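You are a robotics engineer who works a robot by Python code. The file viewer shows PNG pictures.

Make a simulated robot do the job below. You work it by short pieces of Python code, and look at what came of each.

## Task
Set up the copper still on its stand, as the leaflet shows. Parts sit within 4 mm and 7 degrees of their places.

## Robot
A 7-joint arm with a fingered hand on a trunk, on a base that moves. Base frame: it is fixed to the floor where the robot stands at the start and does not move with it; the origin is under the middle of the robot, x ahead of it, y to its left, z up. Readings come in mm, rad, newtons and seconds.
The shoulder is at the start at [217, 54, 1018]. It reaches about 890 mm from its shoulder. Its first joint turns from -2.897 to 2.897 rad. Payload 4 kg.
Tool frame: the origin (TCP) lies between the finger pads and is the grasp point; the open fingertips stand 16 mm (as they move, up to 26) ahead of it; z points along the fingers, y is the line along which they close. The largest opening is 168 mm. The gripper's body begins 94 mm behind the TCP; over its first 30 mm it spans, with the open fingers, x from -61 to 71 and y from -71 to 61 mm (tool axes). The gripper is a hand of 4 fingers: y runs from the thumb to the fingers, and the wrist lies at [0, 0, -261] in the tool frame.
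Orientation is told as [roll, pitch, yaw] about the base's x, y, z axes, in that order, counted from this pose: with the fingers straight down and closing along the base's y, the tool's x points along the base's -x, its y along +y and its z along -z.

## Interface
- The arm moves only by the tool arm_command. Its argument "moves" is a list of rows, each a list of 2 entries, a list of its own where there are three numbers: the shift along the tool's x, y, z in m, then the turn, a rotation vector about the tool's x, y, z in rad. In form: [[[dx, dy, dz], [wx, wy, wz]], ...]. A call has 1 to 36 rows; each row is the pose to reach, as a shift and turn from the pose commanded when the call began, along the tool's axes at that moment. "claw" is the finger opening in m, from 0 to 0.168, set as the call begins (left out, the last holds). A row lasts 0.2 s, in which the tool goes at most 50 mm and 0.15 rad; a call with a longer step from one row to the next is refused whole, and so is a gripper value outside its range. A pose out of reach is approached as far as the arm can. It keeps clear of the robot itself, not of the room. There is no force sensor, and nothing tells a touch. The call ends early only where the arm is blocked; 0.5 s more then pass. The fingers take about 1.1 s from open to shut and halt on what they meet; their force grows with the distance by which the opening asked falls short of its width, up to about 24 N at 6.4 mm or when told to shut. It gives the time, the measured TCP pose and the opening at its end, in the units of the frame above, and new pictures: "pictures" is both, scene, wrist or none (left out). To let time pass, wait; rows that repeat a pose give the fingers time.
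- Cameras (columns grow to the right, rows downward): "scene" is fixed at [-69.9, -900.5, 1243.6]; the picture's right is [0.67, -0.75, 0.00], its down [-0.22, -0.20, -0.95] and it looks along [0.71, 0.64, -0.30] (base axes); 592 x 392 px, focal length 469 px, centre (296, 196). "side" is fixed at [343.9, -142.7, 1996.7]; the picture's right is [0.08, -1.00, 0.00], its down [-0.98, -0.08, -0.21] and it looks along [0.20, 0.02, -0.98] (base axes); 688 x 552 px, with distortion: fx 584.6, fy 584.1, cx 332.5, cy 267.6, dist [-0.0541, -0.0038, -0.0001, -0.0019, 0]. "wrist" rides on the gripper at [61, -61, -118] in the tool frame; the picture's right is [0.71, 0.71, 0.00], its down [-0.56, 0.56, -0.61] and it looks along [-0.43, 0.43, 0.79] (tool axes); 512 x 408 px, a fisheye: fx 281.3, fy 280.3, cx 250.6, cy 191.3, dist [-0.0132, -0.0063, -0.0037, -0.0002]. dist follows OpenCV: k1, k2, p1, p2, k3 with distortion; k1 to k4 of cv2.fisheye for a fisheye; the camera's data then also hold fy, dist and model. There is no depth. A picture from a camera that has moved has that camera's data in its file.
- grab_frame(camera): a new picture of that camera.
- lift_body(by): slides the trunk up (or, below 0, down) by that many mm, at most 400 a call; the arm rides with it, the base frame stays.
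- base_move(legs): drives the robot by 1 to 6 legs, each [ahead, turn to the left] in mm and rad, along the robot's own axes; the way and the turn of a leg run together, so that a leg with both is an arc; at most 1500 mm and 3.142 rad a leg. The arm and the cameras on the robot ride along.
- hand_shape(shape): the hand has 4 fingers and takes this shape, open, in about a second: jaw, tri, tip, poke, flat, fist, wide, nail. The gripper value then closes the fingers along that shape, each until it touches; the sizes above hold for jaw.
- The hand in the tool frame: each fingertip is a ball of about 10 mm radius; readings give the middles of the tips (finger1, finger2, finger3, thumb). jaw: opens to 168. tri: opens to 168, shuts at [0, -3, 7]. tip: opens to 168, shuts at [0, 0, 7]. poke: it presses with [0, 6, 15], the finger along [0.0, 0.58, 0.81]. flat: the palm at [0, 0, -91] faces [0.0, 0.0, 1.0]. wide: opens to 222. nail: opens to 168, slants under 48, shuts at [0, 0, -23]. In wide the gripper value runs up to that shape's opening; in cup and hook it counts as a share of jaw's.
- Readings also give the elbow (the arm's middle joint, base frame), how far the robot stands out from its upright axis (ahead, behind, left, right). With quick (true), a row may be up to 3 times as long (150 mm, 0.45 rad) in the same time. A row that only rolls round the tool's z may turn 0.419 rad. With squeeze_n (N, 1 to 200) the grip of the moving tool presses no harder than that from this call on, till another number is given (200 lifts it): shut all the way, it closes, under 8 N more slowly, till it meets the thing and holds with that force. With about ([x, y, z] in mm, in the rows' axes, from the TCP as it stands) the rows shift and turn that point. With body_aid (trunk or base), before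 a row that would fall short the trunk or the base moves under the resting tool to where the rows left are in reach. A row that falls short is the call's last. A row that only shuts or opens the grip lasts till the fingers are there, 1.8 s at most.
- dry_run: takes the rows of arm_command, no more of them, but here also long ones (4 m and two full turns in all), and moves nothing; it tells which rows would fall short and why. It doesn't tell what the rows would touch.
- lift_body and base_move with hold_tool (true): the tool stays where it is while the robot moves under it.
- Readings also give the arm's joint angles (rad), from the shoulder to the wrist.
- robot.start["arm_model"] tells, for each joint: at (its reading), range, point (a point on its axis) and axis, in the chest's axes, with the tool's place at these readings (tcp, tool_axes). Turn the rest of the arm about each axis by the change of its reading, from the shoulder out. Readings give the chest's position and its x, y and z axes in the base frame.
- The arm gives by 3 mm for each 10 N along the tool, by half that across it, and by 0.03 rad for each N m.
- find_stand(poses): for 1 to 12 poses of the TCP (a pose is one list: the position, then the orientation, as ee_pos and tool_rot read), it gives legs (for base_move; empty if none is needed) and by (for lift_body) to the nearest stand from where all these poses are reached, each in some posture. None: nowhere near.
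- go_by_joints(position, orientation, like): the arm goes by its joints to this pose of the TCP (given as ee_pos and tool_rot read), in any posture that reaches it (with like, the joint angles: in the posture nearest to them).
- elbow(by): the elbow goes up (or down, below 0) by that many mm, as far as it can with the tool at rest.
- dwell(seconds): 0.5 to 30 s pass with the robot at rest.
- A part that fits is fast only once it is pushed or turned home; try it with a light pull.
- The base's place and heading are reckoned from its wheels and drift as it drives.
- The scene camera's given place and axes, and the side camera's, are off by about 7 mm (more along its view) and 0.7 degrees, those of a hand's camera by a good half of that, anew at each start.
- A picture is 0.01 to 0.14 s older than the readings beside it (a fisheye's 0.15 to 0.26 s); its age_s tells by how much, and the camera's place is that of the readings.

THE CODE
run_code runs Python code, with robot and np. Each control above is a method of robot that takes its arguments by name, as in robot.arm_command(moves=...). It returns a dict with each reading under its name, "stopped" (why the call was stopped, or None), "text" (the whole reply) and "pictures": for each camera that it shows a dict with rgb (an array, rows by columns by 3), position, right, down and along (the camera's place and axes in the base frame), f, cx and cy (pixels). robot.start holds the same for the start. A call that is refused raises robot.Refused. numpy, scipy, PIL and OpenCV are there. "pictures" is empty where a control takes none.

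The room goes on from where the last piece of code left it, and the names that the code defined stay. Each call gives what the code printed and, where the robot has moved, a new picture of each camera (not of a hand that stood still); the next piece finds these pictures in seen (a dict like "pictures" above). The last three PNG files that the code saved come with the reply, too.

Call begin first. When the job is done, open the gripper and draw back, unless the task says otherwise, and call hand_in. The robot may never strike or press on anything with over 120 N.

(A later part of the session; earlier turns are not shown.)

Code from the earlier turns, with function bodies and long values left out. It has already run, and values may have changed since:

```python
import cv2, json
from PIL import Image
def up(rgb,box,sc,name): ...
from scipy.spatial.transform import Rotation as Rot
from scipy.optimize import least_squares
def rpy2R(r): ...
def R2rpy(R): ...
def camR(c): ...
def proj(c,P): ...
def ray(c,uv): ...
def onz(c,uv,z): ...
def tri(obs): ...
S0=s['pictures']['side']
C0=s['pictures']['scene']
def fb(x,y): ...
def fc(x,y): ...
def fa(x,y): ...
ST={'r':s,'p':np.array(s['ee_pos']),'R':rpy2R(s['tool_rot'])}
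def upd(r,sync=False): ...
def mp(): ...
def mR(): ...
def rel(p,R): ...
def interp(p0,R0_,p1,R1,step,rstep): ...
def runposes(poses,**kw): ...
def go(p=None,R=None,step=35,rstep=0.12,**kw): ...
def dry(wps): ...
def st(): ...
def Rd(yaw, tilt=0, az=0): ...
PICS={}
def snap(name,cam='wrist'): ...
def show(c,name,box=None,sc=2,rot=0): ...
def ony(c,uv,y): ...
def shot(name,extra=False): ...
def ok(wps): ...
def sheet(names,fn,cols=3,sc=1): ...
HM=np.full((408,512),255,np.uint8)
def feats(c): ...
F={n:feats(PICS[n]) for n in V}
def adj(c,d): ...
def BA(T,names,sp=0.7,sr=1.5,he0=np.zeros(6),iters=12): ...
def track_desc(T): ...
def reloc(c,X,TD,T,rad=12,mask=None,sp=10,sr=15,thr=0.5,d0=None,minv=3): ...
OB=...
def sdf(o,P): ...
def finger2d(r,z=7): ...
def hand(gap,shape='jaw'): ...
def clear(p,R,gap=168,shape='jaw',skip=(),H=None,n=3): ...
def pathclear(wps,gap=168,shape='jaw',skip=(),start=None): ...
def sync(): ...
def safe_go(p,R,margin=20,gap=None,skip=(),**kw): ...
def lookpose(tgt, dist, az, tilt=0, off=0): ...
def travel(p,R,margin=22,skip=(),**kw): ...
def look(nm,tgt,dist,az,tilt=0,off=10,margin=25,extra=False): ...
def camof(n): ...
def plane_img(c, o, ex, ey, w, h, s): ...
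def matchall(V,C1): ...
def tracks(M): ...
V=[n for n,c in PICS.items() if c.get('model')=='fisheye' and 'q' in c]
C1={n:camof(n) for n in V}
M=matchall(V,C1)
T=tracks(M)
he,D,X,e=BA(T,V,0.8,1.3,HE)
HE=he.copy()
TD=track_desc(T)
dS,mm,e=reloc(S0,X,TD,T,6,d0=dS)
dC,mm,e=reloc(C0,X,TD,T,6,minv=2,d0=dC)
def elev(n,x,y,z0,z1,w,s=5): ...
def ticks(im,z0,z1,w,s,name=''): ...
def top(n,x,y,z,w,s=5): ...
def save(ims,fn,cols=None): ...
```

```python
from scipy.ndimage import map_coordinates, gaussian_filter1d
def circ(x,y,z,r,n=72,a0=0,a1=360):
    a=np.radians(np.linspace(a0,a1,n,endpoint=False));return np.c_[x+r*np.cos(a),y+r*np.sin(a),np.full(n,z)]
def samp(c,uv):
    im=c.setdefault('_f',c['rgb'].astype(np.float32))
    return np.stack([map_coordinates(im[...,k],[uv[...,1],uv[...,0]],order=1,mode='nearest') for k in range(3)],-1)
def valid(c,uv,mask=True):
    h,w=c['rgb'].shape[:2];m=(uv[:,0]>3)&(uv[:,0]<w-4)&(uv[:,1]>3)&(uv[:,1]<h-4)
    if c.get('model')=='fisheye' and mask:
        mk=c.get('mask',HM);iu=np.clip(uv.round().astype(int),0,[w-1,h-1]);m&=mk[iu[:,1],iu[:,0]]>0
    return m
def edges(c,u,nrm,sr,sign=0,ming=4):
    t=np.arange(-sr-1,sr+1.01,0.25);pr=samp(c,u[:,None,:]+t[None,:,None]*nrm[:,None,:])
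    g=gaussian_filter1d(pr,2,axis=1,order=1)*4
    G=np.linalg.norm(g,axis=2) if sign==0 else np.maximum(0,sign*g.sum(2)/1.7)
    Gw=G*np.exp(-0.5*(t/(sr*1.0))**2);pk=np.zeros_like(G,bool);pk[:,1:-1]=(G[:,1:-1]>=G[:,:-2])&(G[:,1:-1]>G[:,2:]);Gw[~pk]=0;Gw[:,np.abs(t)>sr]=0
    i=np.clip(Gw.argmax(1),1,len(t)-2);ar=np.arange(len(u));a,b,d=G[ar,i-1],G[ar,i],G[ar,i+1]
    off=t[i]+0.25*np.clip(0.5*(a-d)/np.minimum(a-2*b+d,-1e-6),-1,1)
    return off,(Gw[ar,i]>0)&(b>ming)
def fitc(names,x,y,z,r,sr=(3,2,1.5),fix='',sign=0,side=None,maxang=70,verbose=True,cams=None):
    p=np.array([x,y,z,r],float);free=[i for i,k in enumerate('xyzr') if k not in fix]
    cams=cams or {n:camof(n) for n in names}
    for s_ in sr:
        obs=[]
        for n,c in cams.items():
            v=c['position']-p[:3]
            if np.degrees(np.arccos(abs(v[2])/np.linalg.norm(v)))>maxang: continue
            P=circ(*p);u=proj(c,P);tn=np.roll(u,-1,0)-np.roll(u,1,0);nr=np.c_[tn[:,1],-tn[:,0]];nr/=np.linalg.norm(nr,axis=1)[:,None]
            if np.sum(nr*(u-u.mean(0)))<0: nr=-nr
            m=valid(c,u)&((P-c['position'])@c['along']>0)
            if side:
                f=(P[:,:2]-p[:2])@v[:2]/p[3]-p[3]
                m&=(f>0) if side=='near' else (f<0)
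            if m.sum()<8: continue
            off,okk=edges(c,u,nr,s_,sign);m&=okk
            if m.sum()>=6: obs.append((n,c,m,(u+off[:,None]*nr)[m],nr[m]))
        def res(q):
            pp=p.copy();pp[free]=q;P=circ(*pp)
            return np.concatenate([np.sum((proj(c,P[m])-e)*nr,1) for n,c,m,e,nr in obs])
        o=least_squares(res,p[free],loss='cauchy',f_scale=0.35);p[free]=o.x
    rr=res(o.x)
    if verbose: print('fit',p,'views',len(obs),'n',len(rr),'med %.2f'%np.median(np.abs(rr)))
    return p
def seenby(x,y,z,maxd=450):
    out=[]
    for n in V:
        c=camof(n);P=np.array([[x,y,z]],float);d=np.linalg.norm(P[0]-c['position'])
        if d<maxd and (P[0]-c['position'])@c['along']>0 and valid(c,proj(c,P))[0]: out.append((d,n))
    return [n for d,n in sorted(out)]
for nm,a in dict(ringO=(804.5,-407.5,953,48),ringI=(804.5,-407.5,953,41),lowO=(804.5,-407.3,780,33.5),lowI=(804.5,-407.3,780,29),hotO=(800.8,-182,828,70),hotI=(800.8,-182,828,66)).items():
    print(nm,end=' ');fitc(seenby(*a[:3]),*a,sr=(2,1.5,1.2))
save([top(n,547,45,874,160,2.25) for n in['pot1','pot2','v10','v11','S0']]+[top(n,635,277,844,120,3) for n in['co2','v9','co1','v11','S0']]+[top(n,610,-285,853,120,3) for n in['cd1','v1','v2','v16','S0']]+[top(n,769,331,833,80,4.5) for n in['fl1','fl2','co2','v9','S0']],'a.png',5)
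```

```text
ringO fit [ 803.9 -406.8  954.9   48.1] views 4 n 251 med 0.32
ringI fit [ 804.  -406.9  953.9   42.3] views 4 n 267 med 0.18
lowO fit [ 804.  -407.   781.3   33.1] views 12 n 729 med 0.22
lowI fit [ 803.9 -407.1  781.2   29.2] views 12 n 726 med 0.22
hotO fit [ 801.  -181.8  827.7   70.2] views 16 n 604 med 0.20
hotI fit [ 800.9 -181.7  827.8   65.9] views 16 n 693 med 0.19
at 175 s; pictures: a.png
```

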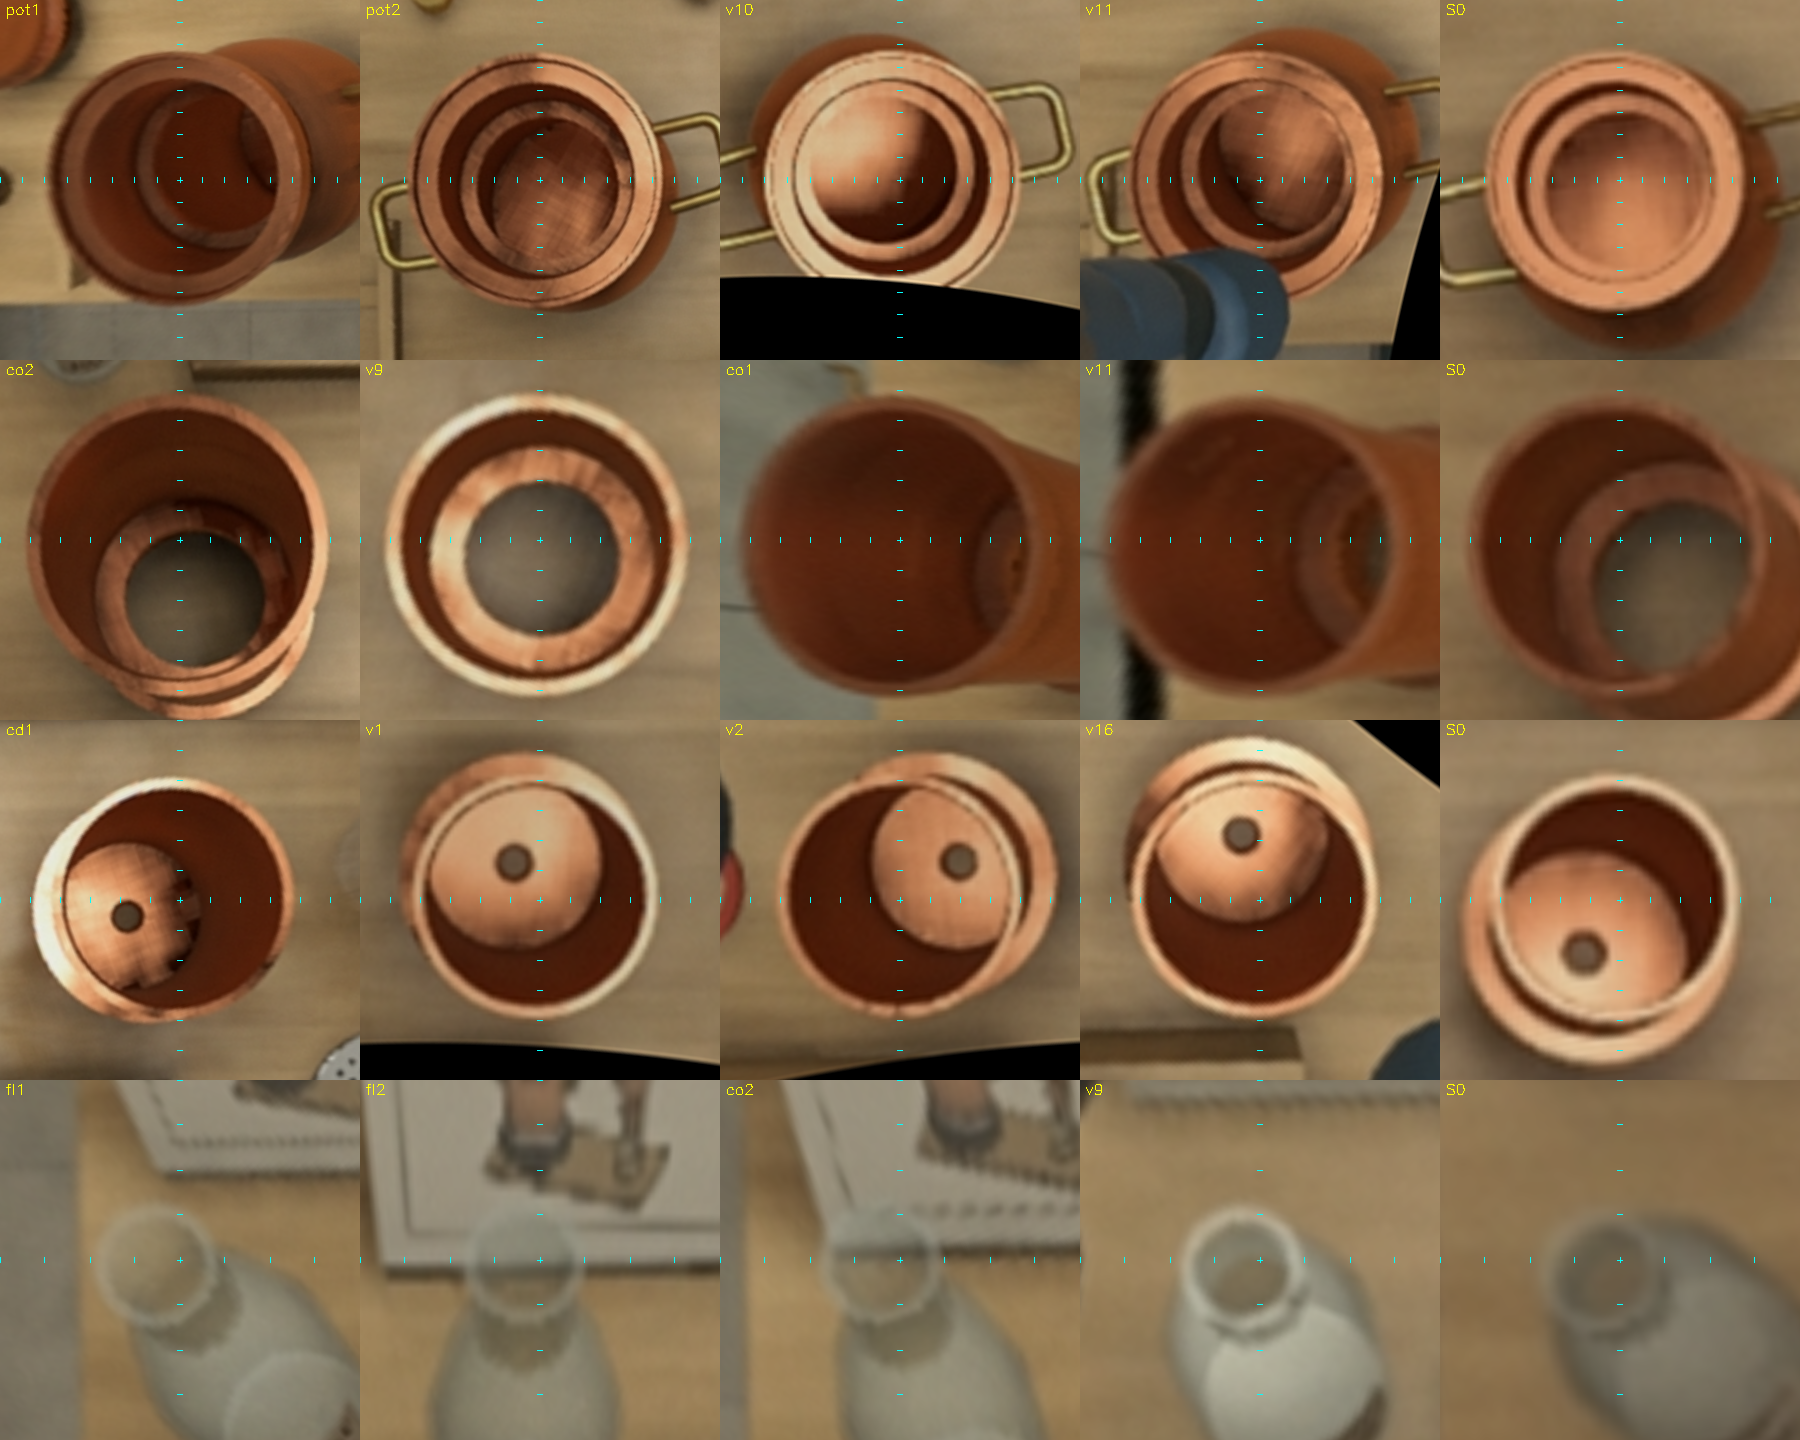

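```python
def Fc(nm,*a,**k):
    print(nm,end=' ');k.setdefault('sr',(2.5,1.5,1.2));names=k.pop('names',None) or seenby(*a[:3],k.pop('maxd',450));return fitc(names,*a,**k)
Fc('potO',547,47,874,57);Fc('potI',547,47,874,44);Fc('potGroove',547,47,874,53)
Fc('potLedgeI',547,47,848,36,side='far');Fc('potLedgeO',547,47,848,44,side='far')
Fc('colO',633.5,278,844,50);Fc('colI',633.5,278,844,45);Fc('colLedgeI',633.5,278,785,31,side='far',sr=(4,2,1.2));Fc('colLedgeO',633.5,278,785,45,side='far',sr=(4,2,1.2))
Fc('cdO',611,-283.3,853,41);Fc('cdI',611,-283.3,853,37);Fc('cdFl',611,-283.3,812,47,side='near',sr=(4,2,1.2));Fc('cdHole',611,-283.3,765,7.5,sr=(3,2,1.2),names=['cd1','v1','v2','v16','bl3','si1','v0'])
Fc('flO',768,335.5,834,13.5);Fc('flI',768,335.5,834,10.5)
def E(n,x,y,z0,z1,w,s=4): return ticks(elev(n,x,y,z0,z1,w,s),z0,z1,w,s,n)
save([E('C0',547,47,740,900,150,3),E('C0',633.5,278,740,900,150,3),E('C0',611,-283.3,740,900,150,3),E('C0',768,335.5,740,900,150,3),E('x3',611,-283.3,740,900,150,3),E('co1',633.5,278,740,900,150,3),E('x3',801,-181.8,740,900,150,3),E('co1',768,335.5,740,900,150,3)],'a.png',4)
```

```text
potO fit [547.1  48.  872.5  57.1] views 5 n 274 med 0.18
potI fit [547.   48.  870.2  44.6] views 5 n 339 med 0.31
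potGroove fit [547.8  47.8 874.3  53.8] views 5 n 279 med 0.38
potLedgeI fit [547.2  48.1 847.8  35.5] views 5 n 215 med 0.19
potLedgeO fit [547.1  48.1 848.2  43.3] views 5 n 209 med 0.19
colO fit [632.9 278.  845.4  50. ] views 9 n 419 med 0.25
colI fit [633.  278.1 845.2  45.2] views 9 n 417 med 0.23
colLedgeI fit [633.1 278.3 782.1  31.2] views 10 n 311 med 0.27
colLedgeO fit [633.2 277.9 786.1  43.6] views 10 n 307 med 0.24
cdO fit [ 611.  -283.5  849.    41.2] views 10 n 531 med 0.22
cdI fit [ 610.9 -283.5  849.3   37.5] views 10 n 594 med 0.23
cdFl fit [ 610.9 -283.4  807.4   47. ] views 9 n 193 med 0.15
cdHole fit [ 611.  -283.6  763.5    8.2] views 7 n 466 med 0.16
flO fit [765.9 334.5 835.7  13.6] views 5 n 327 med 0.16
flI fit [765.7 334.4 835.7  10.4] views 5 n 318 med 0.19
at 175 s; pictures: a.png
```

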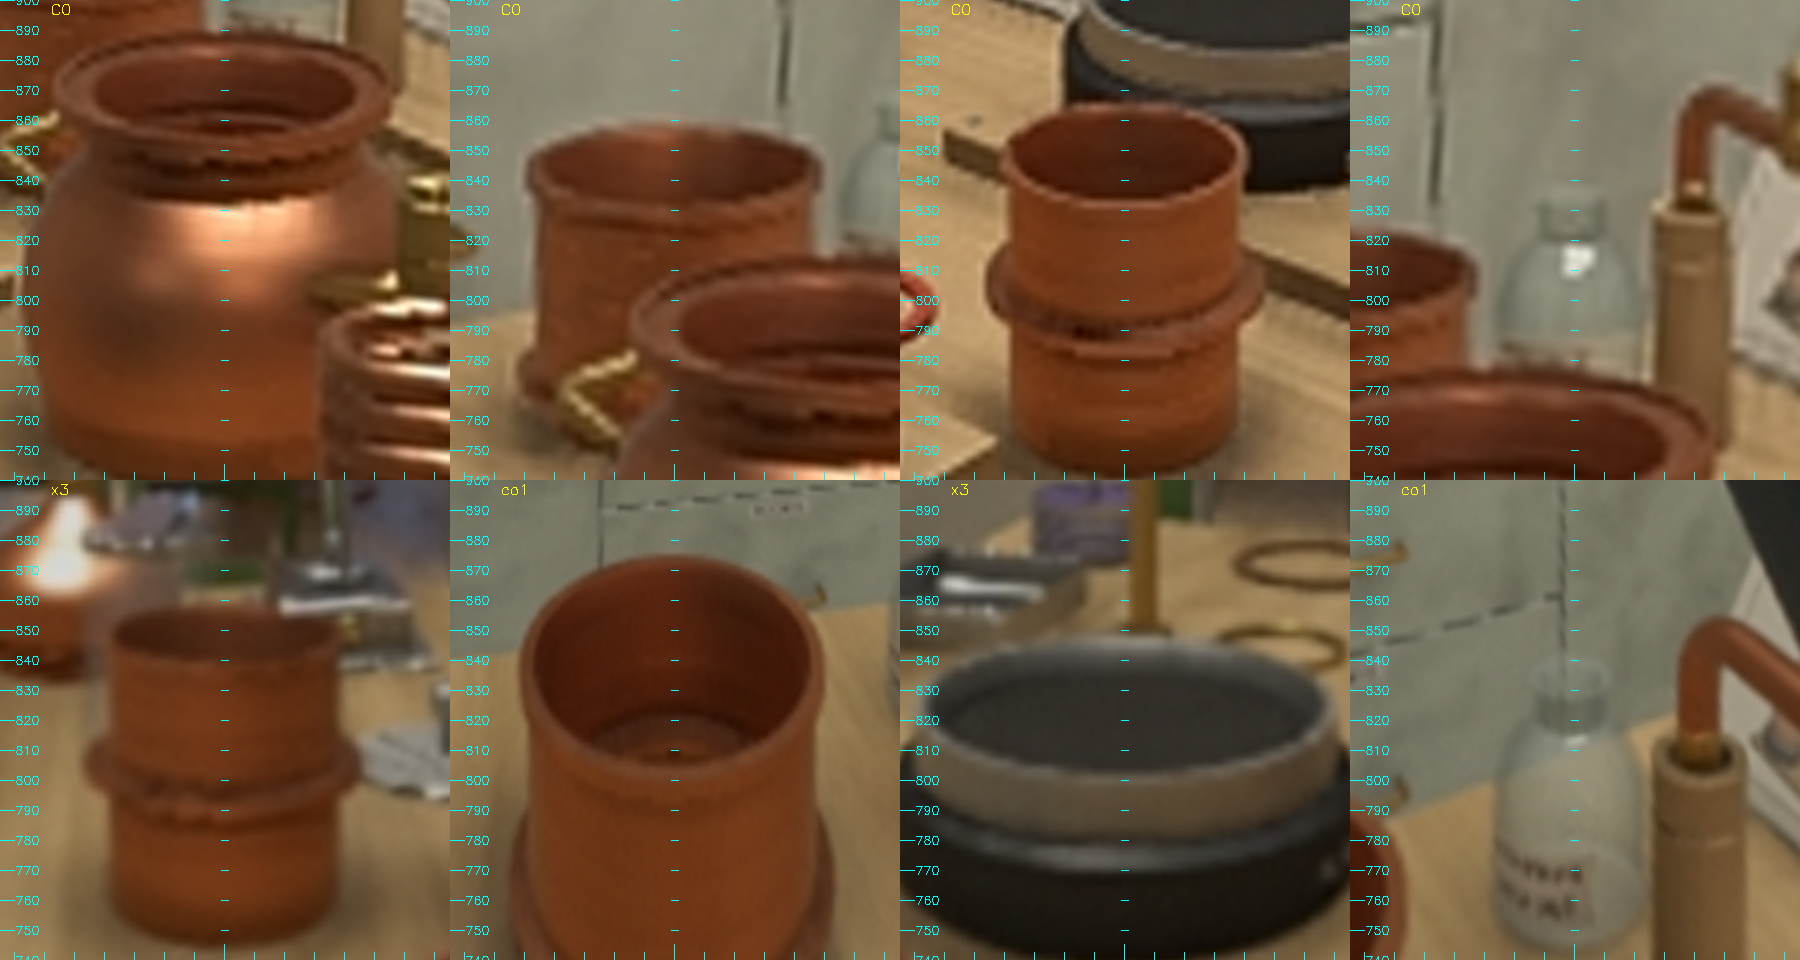

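```python
save([top(n,491,-148,905,80,4.5) for n in['bl1','bl2','bl3','v16','S0']]+[top(n,492,-229,822,80,4.5) for n in['bl1','bl2','bl3','cd1','S0']]+[top(n,673,-575,862,80,4.5) for n in['do1','do2','v3','v4','S0']]+[top(n,835,-633,763,120,3) for n in['ga1','do1','v3','v4','S0']],'a.png',5)
save([E('C0',491,-148,770,920,110,4),E('C0',492,-229,770,920,110,4),E('C0',492,-287,770,920,110,4),E('bl3',492,-287,770,920,110,4),E('C0',512,-414,740,890,110,4),E('C0',673,-575,740,890,110,4),E('C0',978,-617,740,890,110,4),E('ba1',978,-617,740,890,110,4)],'b.png',4)
```

```text
at 175 s; pictures: a.png, b.png
```

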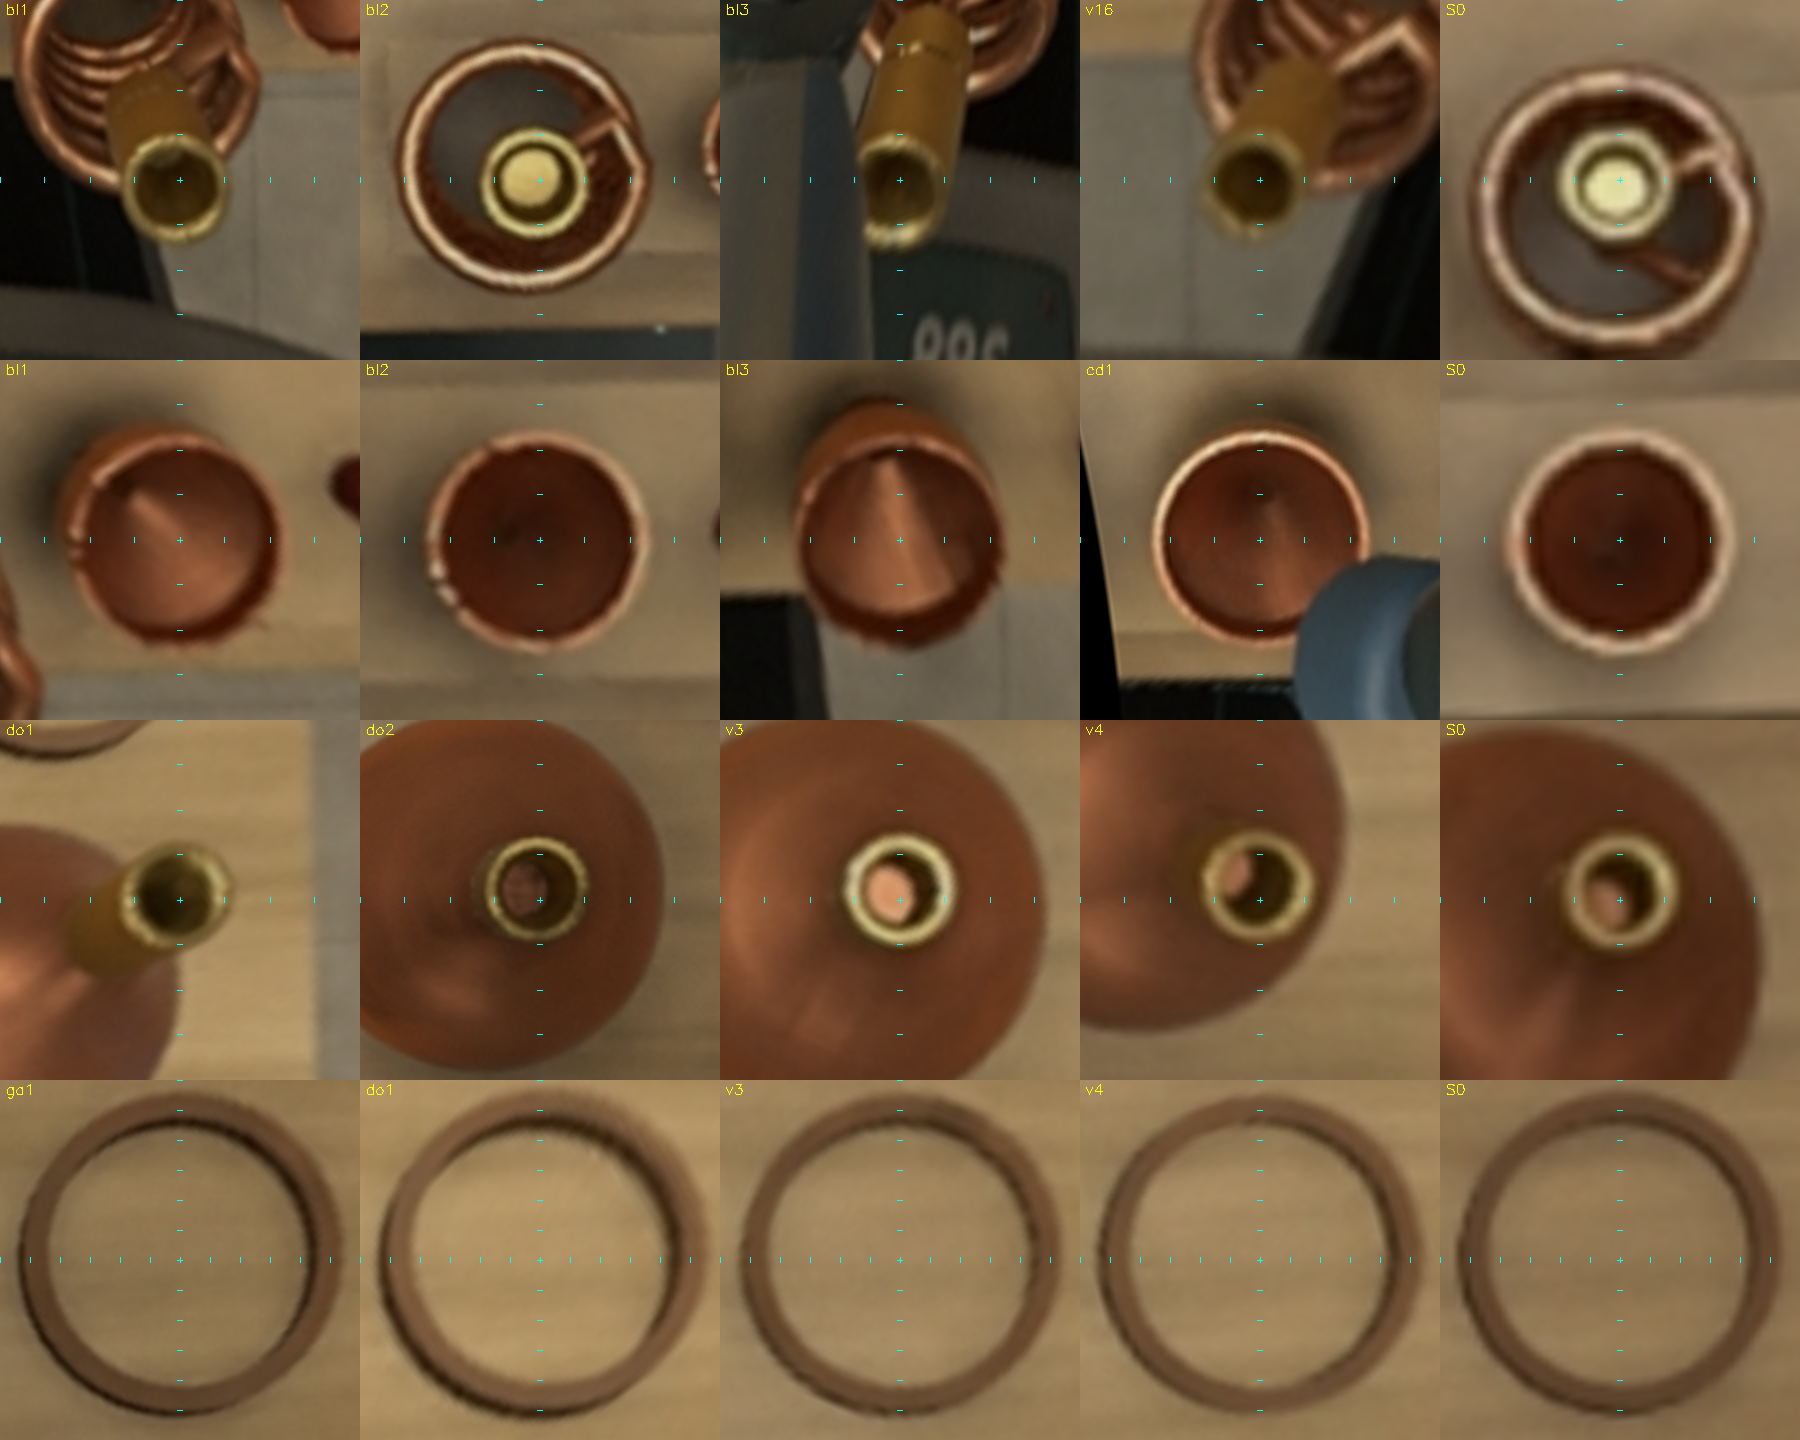

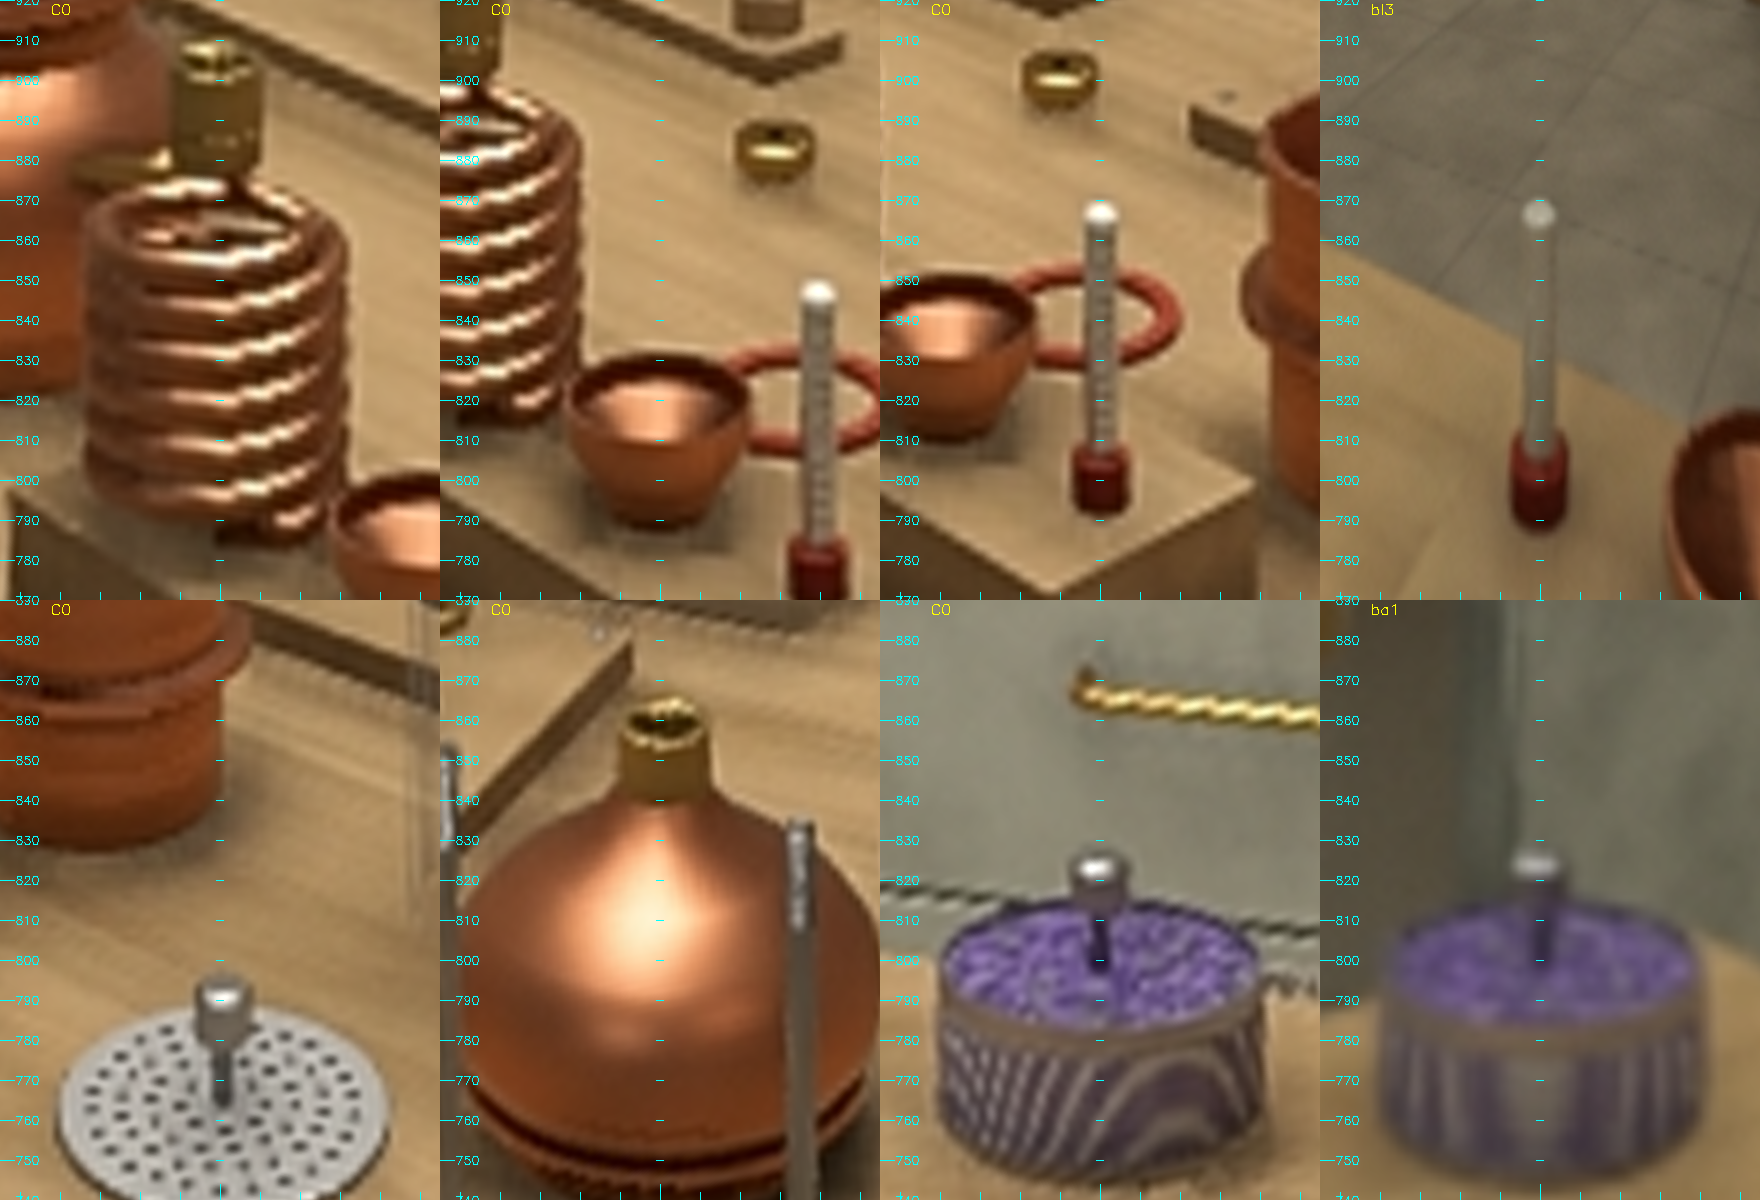

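```python
Fc('coilO',490,-147,905.5,12,sr=(2,1.5,1));Fc('coilI',490,-147,905.5,8.7,sr=(1.5,1,1))
Fc('funO',492,-228.5,821,24.5);Fc('funI',492,-228.5,821,22,sr=(1.5,1,1))
Fc('domeO',675.5,-574.5,860,12,sr=(2,1.5,1));Fc('domeI',675.5,-574.5,860,8.7,sr=(1.5,1,1))
Fc('gasO',836.5,-633.5,763,53.5,side='far');Fc('gasI',836.5,-633.5,763,44.5,side='near');Fc('gasObot',836.5,-633.5,759,53.5,side='near');Fc('gasIbot',836.5,-633.5,759,44.5,side='far')
Fc('sieve',512,-414.5,762,41.5);Fc('sieveKnob',512,-414.5,792,7,sr=(2,1.5,1),side='far')
Fc('basket',978,-617,798,40,side='far',maxd=600);Fc('basketbot',978,-617,759,40,side='near',maxd=600)
Fc('hotfloor',801,-181.8,813,60,side='far');Fc('hotfloor2',801,-181.8,813,65,side='far')
Fc('port',765,201.5,902,9,sr=(3,1.5,1));Fc('portI',765,201.5,902,5,sr=(2,1.5,1))
# screws and corners
def bright(n,P,rad=4,sign=1):
    c=camof(n);u=proj(c,P)[0]
    if not valid(c,u[None])[0]: return None
    g=cv2.GaussianBlur(c['rgb'][...,2].astype(np.float32),(0,0),0.8)*sign
    x0,y0=int(round(u[0])),int(round(u[1]));w=g[max(y0-rad,0):y0+rad+1,max(x0-rad,0):x0+rad+1]
    if w.shape!=(2*rad+1,2*rad+1): return None
    w=w-np.median(w)
    if w.max()<12: return None
    w=np.maximum(w-0.5*w.max(),0);yy,xx=np.mgrid[-rad:rad+1,-rad:rad+1]
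    return np.array([x0+(w*xx).sum()/w.sum(),y0+(w*yy).sum()/w.sum()])
def tri_rob(obs,thr=0.8):
    obs=list(obs)
    while True:
        P,e=tri(obs)
        if max(e)<=thr or len(obs)<=2: return P,len(obs),max(e)
        obs.pop(int(np.argmax(e)))
SCREW=[]
for uv in [fb(657,193),fb(645,363),fb(1057,219),fb(1056,391)]:
    P=onz(camof('S0'),uv,774);obs=[(camof(n),u) for n in seenby(*P,500) for u in [bright(n,P)] if u is not None]
    o=tri_rob(obs);SCREW.append(o[0]);print('screw',o)
P=np.array([492,-287,867.]);obs=[(camof(n),u) for n in seenby(*P,400) for u in [bright(n,P,5)] if u is not None];print('thermo top',tri_rob(obs))
im=[plane_img(camof(n),(765,140,835),(0,-1,0),(0,0,-1),290,160,5).copy() for n in ['pi1','x2']]
for i in im:
    ticks(i,755,915,290,5)
save(im,'a.png',1)
```

```text
coilO fit [ 490.3 -146.8  905.9   11.8] views 4 n 224 med 0.26
coilI fit [ 490.4 -146.7  906.1    9.2] views 4 n 251 med 0.15
funO fit [ 493.3 -228.3  823.2   23.1] views 5 n 320 med 0.43
funI fit [ 491.4 -229.   822.4   21.9] views 5 n 344 med 0.23
domeO fit [ 675.3 -575.7  859.8   11.9] views 7 n 430 med 0.28
domeI fit [ 675.3 -575.4  860.     9. ] views 7 n 431 med 0.30
gasO fit [ 835.9 -632.5  766.    52.6] views 2 n 82 med 0.13
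gasI fit [ 835.9 -632.4  765.9   44.2] views 2 n 64 med 0.13
gasObot fit [ 836.2 -632.9  761.6   53.3] views 2 n 61 med 0.11
gasIbot fit [ 836.2 -632.8  761.4   43.7] views 2 n 80 med 0.12
sieve fit [ 513.4 -414.4  763.2   41.1] views 4 n 239 med 0.17
sieveKnob fit [ 513.3 -413.7  793.6    7.1] views 5 n 166 med 0.24
basket fit [ 982.7 -620.9  793.9   41.4] views 8 n 264 med 0.37
basketbot fit [ 980.5 -617.9  761.9   40.6] views 5 n 170 med 0.21
hotfloor fit [ 801.  -181.8  815.8   59.7] views 14 n 438 med 0.17
hotfloor2 fit [ 799.9 -179.6  814.5   62.6] views 13 n 348 med 0.42
port fit [764.7 202.8 903.4   8.9] views 8 n 564 med 0.33
portI fit [764.5 202.5 903.5   4.8] views 8 n 576 med 0.29
screw (array([ 879.7, -100.7,  775. ]), 10, 0.5)
screw (array([ 719.8, -103.2,  775.7]), 13, 0.7)
screw (array([ 885.3, -460.2,  775. ]), 7, 0.8)
screw (array([ 725.3, -462.9,  775.2]), 13, 0.7)
thermo top (array([ 492.7, -287.1,  867. ]), 4, 0.7)
at 175 s; pictures: a.png
```

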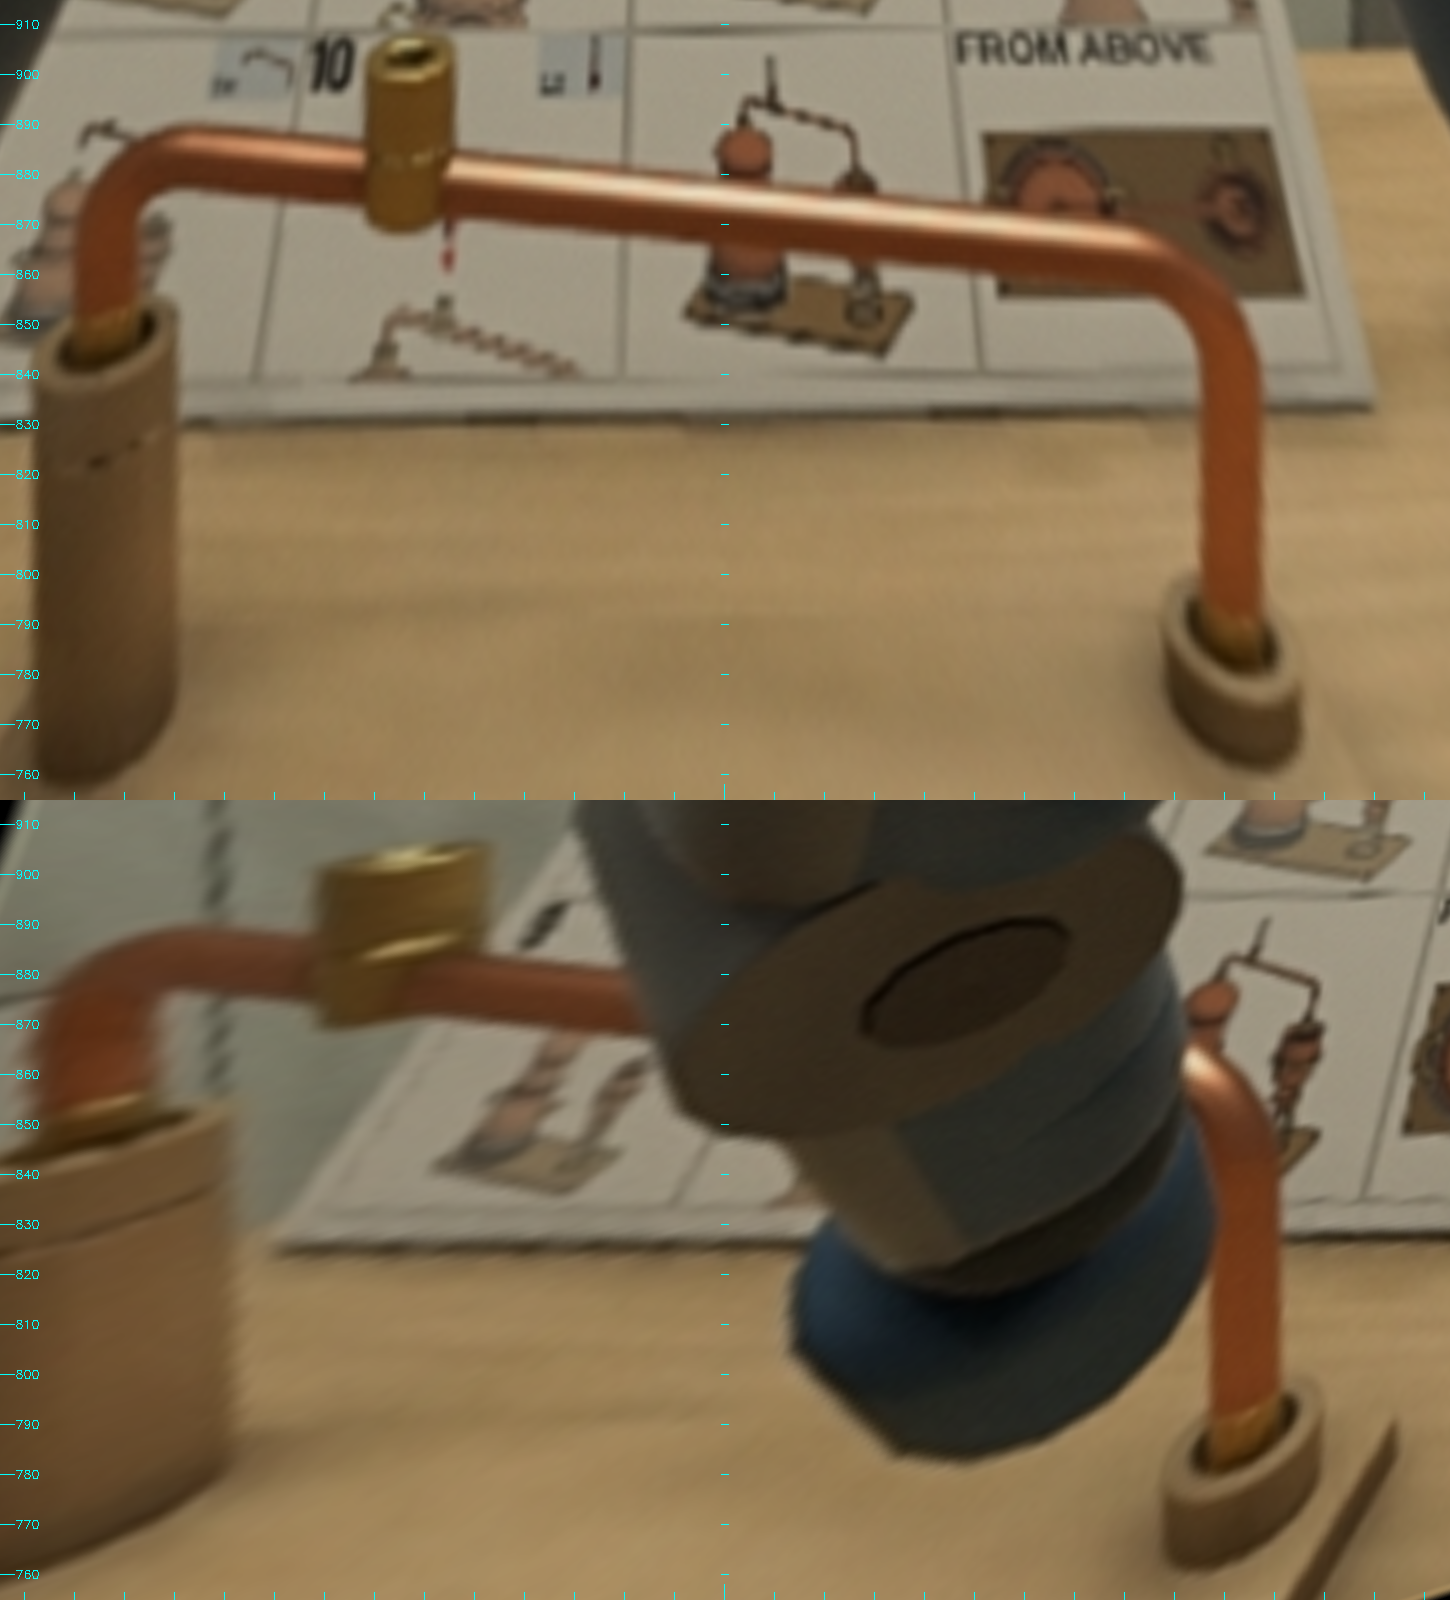

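```python
OB['table']=[('box',(418,-730,720),(1066,402,761))];OB['board']=[('box',(713,-473,761),(893,-91,774.5))]
OB['ring']=[('tor',804,-407,z,45,3.3) for z in(947,949,951.3)];OB['low']=[('tor',804,-407,778.5,31.2,3)];OB['post']=[('cyl',864,-406,8,770,972),('cap',(850,-406,949),(864,-406,949),7)]
OB['hot']=[('cyl',801,-181.8,71,761,828),('cyl',801,-181.8,76,761,812)]
OB['pot']=[('cyl',547,48,69,761,845),('cyl',547,48,57.5,761,873),('cap',(562,-42,838),(532,138,838),24)]
OB['col']=[('cyl',633,278,50,761,845.5),('cyl',633,278,55,761,782)];OB['cond']=[('cyl',611,-283.5,41.5,761,849.5),('cyl',611,-283.5,47,800,808)]
OB['flask']=[('cyl',765.8,334.4,25,761,812),('cyl',765.8,334.4,13.6,761,836)]
OB['pipe']=[('cap',(764,250,883),(767,56,863),6.5),('cyl',763.5,263.5,12.5,761,848),('cap',(763.5,263.5,840),(763.5,263.5,872),6.5),('cap',(763.5,263.5,872),(764,250,883),7),('cyl',764.6,202.6,9,870,904),('cap',(767,38.5,770),(767,38.5,848),6.5),('cap',(767,38.5,848),(767,56,863),7),('box',(745,18,761),(785,282,770))]
OB['coil']=[('cyl',490.3,-146.8,33,790,872),('cyl',490.3,-146.8,12,790,906)];OB['funnel']=[('cyl',492,-228.6,24,790,822.5)];OB['thermo']=[('cyl',492.7,-287.1,4.2,790,869),('cyl',492.7,-287.1,7,790,807)]
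OB['block']=[('box',(456,-308,761),(527,-112,794.5))];OB['dome']=[('cyl',675.3,-575.5,56,761,825),('cyl',675.3,-575.5,35,761,838),('cyl',675.3,-575.5,12,761,860)]
OB['basket']=[('cyl',980,-618,41,761,799),('cyl',980,-618,7,761,826)];OB['sieve']=[('cyl',513.4,-414.3,41.2,761,764),('cyl',513.4,-414.3,7,761,794)]
KN=np.array([46.,-98.])
travel([590,-470,1130],Rd(-56))
upd(robot.hand_shape(shape='tip'));go(claw=0.048);shot('h1',True);print(ST['r']['fingertips'])
go(None,Rd(-146));shot('h2',True)
def overlay(n,H,p,R,box=110,sc=5):
    c=camof(n);S,lab=H;P=S[:,:3]@R.T+p;u=proj(c,P);d=np.linalg.norm(P-c['position'],axis=1)
    u0=proj(c,p+R@np.array([0,0,-70]))[0].round().astype(int)-box//2*np.array([1,1]);u0=np.maximum(u0,0)
    im=cv2.resize(c['rgb'][u0[1]:u0[1]+box,u0[0]:u0[0]+box],None,fx=sc,fy=sc,interpolation=cv2.INTER_CUBIC)
    m=np.zeros(im.shape[:2],np.uint8)
    for a,b,r in zip(u,d,S[:,3]): cv2.circle(m,tuple(((a-u0+.5)*sc-.5).round().astype(int)),int(round(r/b*c['f']*sc)),255,-1)
    cs,_=cv2.findContours(m,cv2.RETR_LIST,cv2.CHAIN_APPROX_NONE);cv2.drawContours(im,cs,-1,(255,255,0),1)
    return im
save([overlay(n+'_scene',hand(48,'tip'),PICS[n]['tp'],PICS[n]['tR'],180,5) for n in('h1','h2')],'a.png')
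```

```text
[[123.9, 0.3, -13.6], [0.0, 34.6, 7.1], [-124.0, 0.6, -12.7], [0.3, -33.1, 6.9]]
at 187 s; pictures: scene, wrist, side, a.png
```

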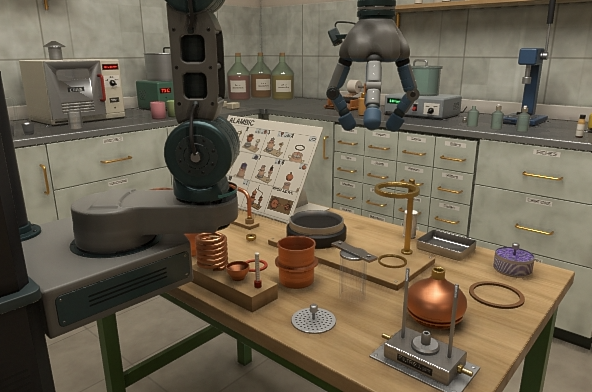

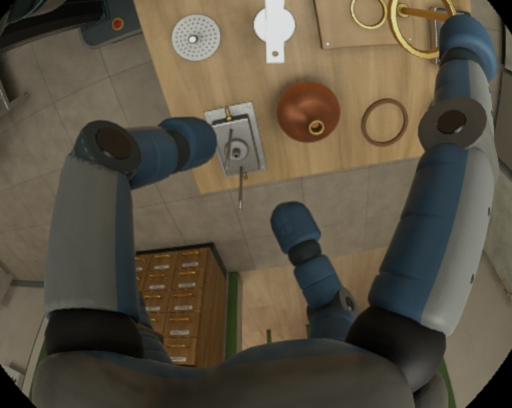

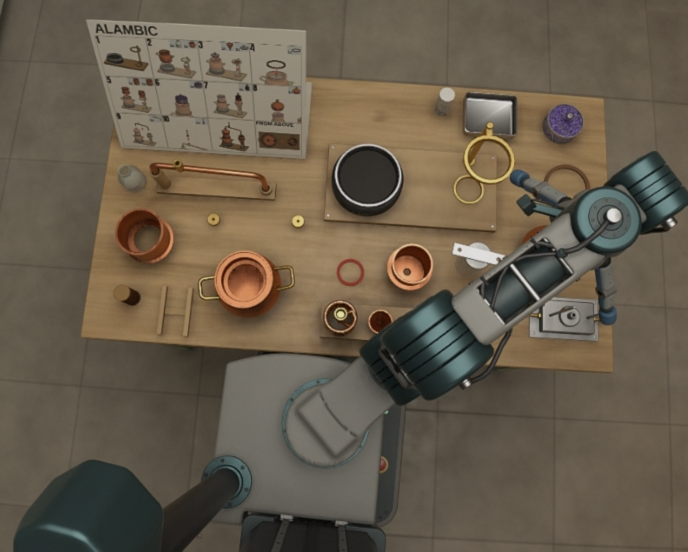

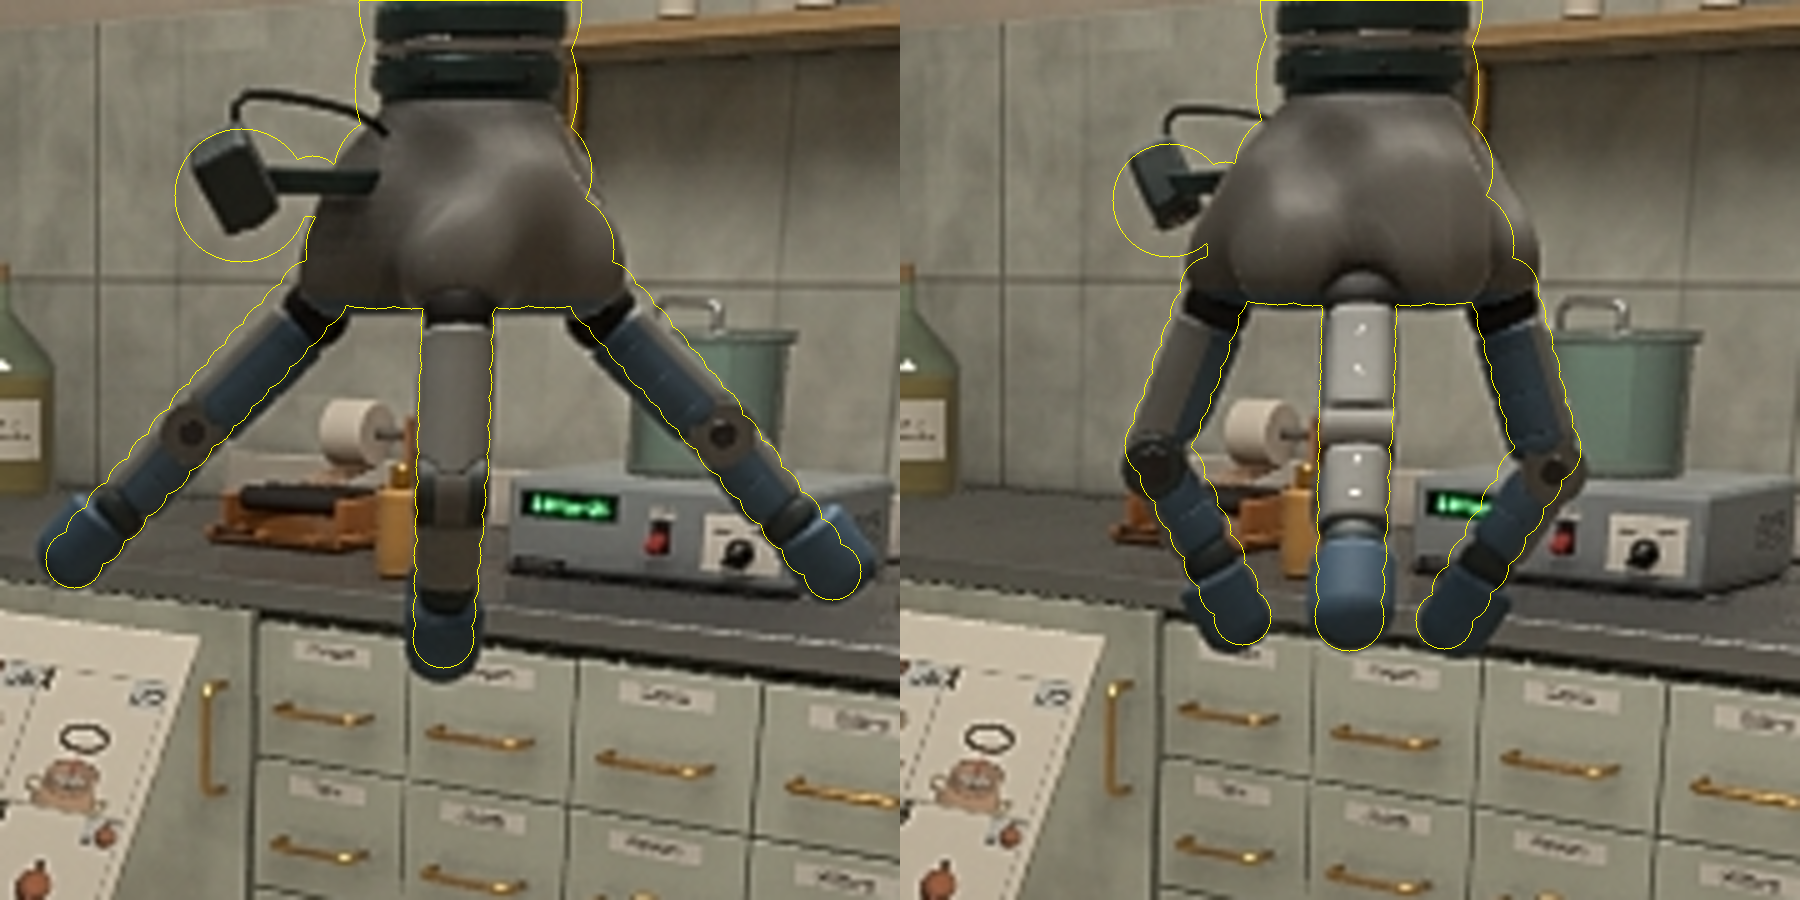

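```python
KN=np.array([44.,-97.]);L1=58.;L2=57.5
def hand(gap,shape='jaw',gaps=None):
    S=[];lab=[]
    for i,dv in enumerate([(1,0),(0,1),(-1,0),(0,-1)]):
        r,z=(gap if gaps is None else gaps[i])/2+9.5,7
        if shape=='tip' and i in(0,2): r,z=124,-12.5
        m,t=finger2d(r,z)
        for a,b,ra,rb in((KN,m,12.5,12),(m,t,12,10.5)):
            for u in np.linspace(0,1,9):
                q=a+(b-a)*u;S.append([q[0]*dv[0],q[0]*dv[1],q[1],ra+(rb-ra)*u]);lab.append(f'f{i+1}'+('t' if b is t and u>0.8 else ''))
        d=(t-m)/np.linalg.norm(t-m);q=t-5*d+5*np.array([d[1],-d[0]]);S.append([q[0]*dv[0],q[0]*dv[1],q[1],11]);lab.append(f'f{i+1}n')
    for a in np.arange(0,360,15):
        c_,s_=np.cos(np.radians(a)),np.sin(np.radians(a))
        S.append([44*c_,44*s_,-104,12]);lab.append('palm');S.append([35*c_,35*s_,-114,21]);lab.append('palm');S.append([28*c_,28*s_,-135,20]);lab.append('palm')
    S.append([0,0,-114,21]);lab.append('palm')
    for z in(-160,-185,-210):S.append([0,0,z,38]);lab.append('neck')
    S.append([0,0,-261,68]);lab.append('wrist')
    S.append([65,-65,-129,19]);lab.append('cam');S.append([45,-45,-133,8]);lab.append('cam')
    return np.array(S),lab
def rerr(R,Q): return Rot.from_matrix(R@Q.T).as_rotvec()
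GOAL={}
def fine(p,R,tol=0.7,rtol=0.006,n=3,**kw):
    # closed-loop trim of the measured pose onto (p,R)
    p=np.array(p,float)
    for i in range(n):
        e=p-mp();er=rerr(R,mR())
        if np.linalg.norm(e)<tol and np.linalg.norm(er)<rtol: break
        go(ST['p']+e,Rot.from_rotvec(er).as_matrix()@ST['R'] if np.linalg.norm(er)>0.003 else ST['R'],**kw)
    GOAL['p'],GOAL['R']=p,R
    ST['p'],ST['R']=p.copy(),R   # from here on, relative moves count from the goal
    return p-mp(),rerr(R,mR())*1000
def tips():
    return np.array(ST['r']['fingertips'])
upd(robot.hand_shape(shape='jaw'));go(claw=0.07)
FL0=np.array([765.8,334.4])
for yaw in(-45,-135,45): print(yaw,clear([*FL0,833],Rd(yaw),70,skip=('flask',)))
travel([650,-100,1100],Rd(-45));travel([*FL0,930],Rd(-45));print(fine([*FL0,930],Rd(-45)))
print(pathclear([([*FL0,833],Rd(-45))],70))
go([*FL0,870],step=20);print(fine([*FL0,870],Rd(-45)));shot('a1');st()
save([top('a1',*FL0,835.7,80,6),cv2.resize(PICS['a1']['rgb'],None,fx=2,fy=2)],'a.png')
```

```text
-45 [(25.0, 'pipe', 'f4'), (31.9, 'col', 'f4'), (48.2, 'leaf', 'f2n')]
-135 [(25.0, 'pipe', 'f3'), (31.9, 'col', 'f3'), (48.2, 'leaf', 'f2n')]
45 [(25.0, 'pipe', 'f1'), (31.9, 'col', 'f1'), (48.2, 'leaf', 'f4n')]
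(array([-1.5, -0.4,  0.3]), array([-4.2,  5.7,  5.6]))
(13.5, 'flask', 'f2t', [766.0, 334.0, 833.0])
(array([-0.8,  0.9,  0. ]), array([-3.5,  3.5,  4.6]))
t 201.8 p [766.6, 333.7, 869.7] rot [0.005, 0.0, -0.788] gap 70.8 cmd-meas [-0.8  0.7  0.3] q [-0.581, -0.288, 0.918, 1.063, 0.0, 1.157, 0.066] base [232.6, -136.0, -0.023] trunk [-566.0, 24.0] elbow [583.1, 123.4, 1215.6]
at 202 s; pictures: scene, wrist, side
```

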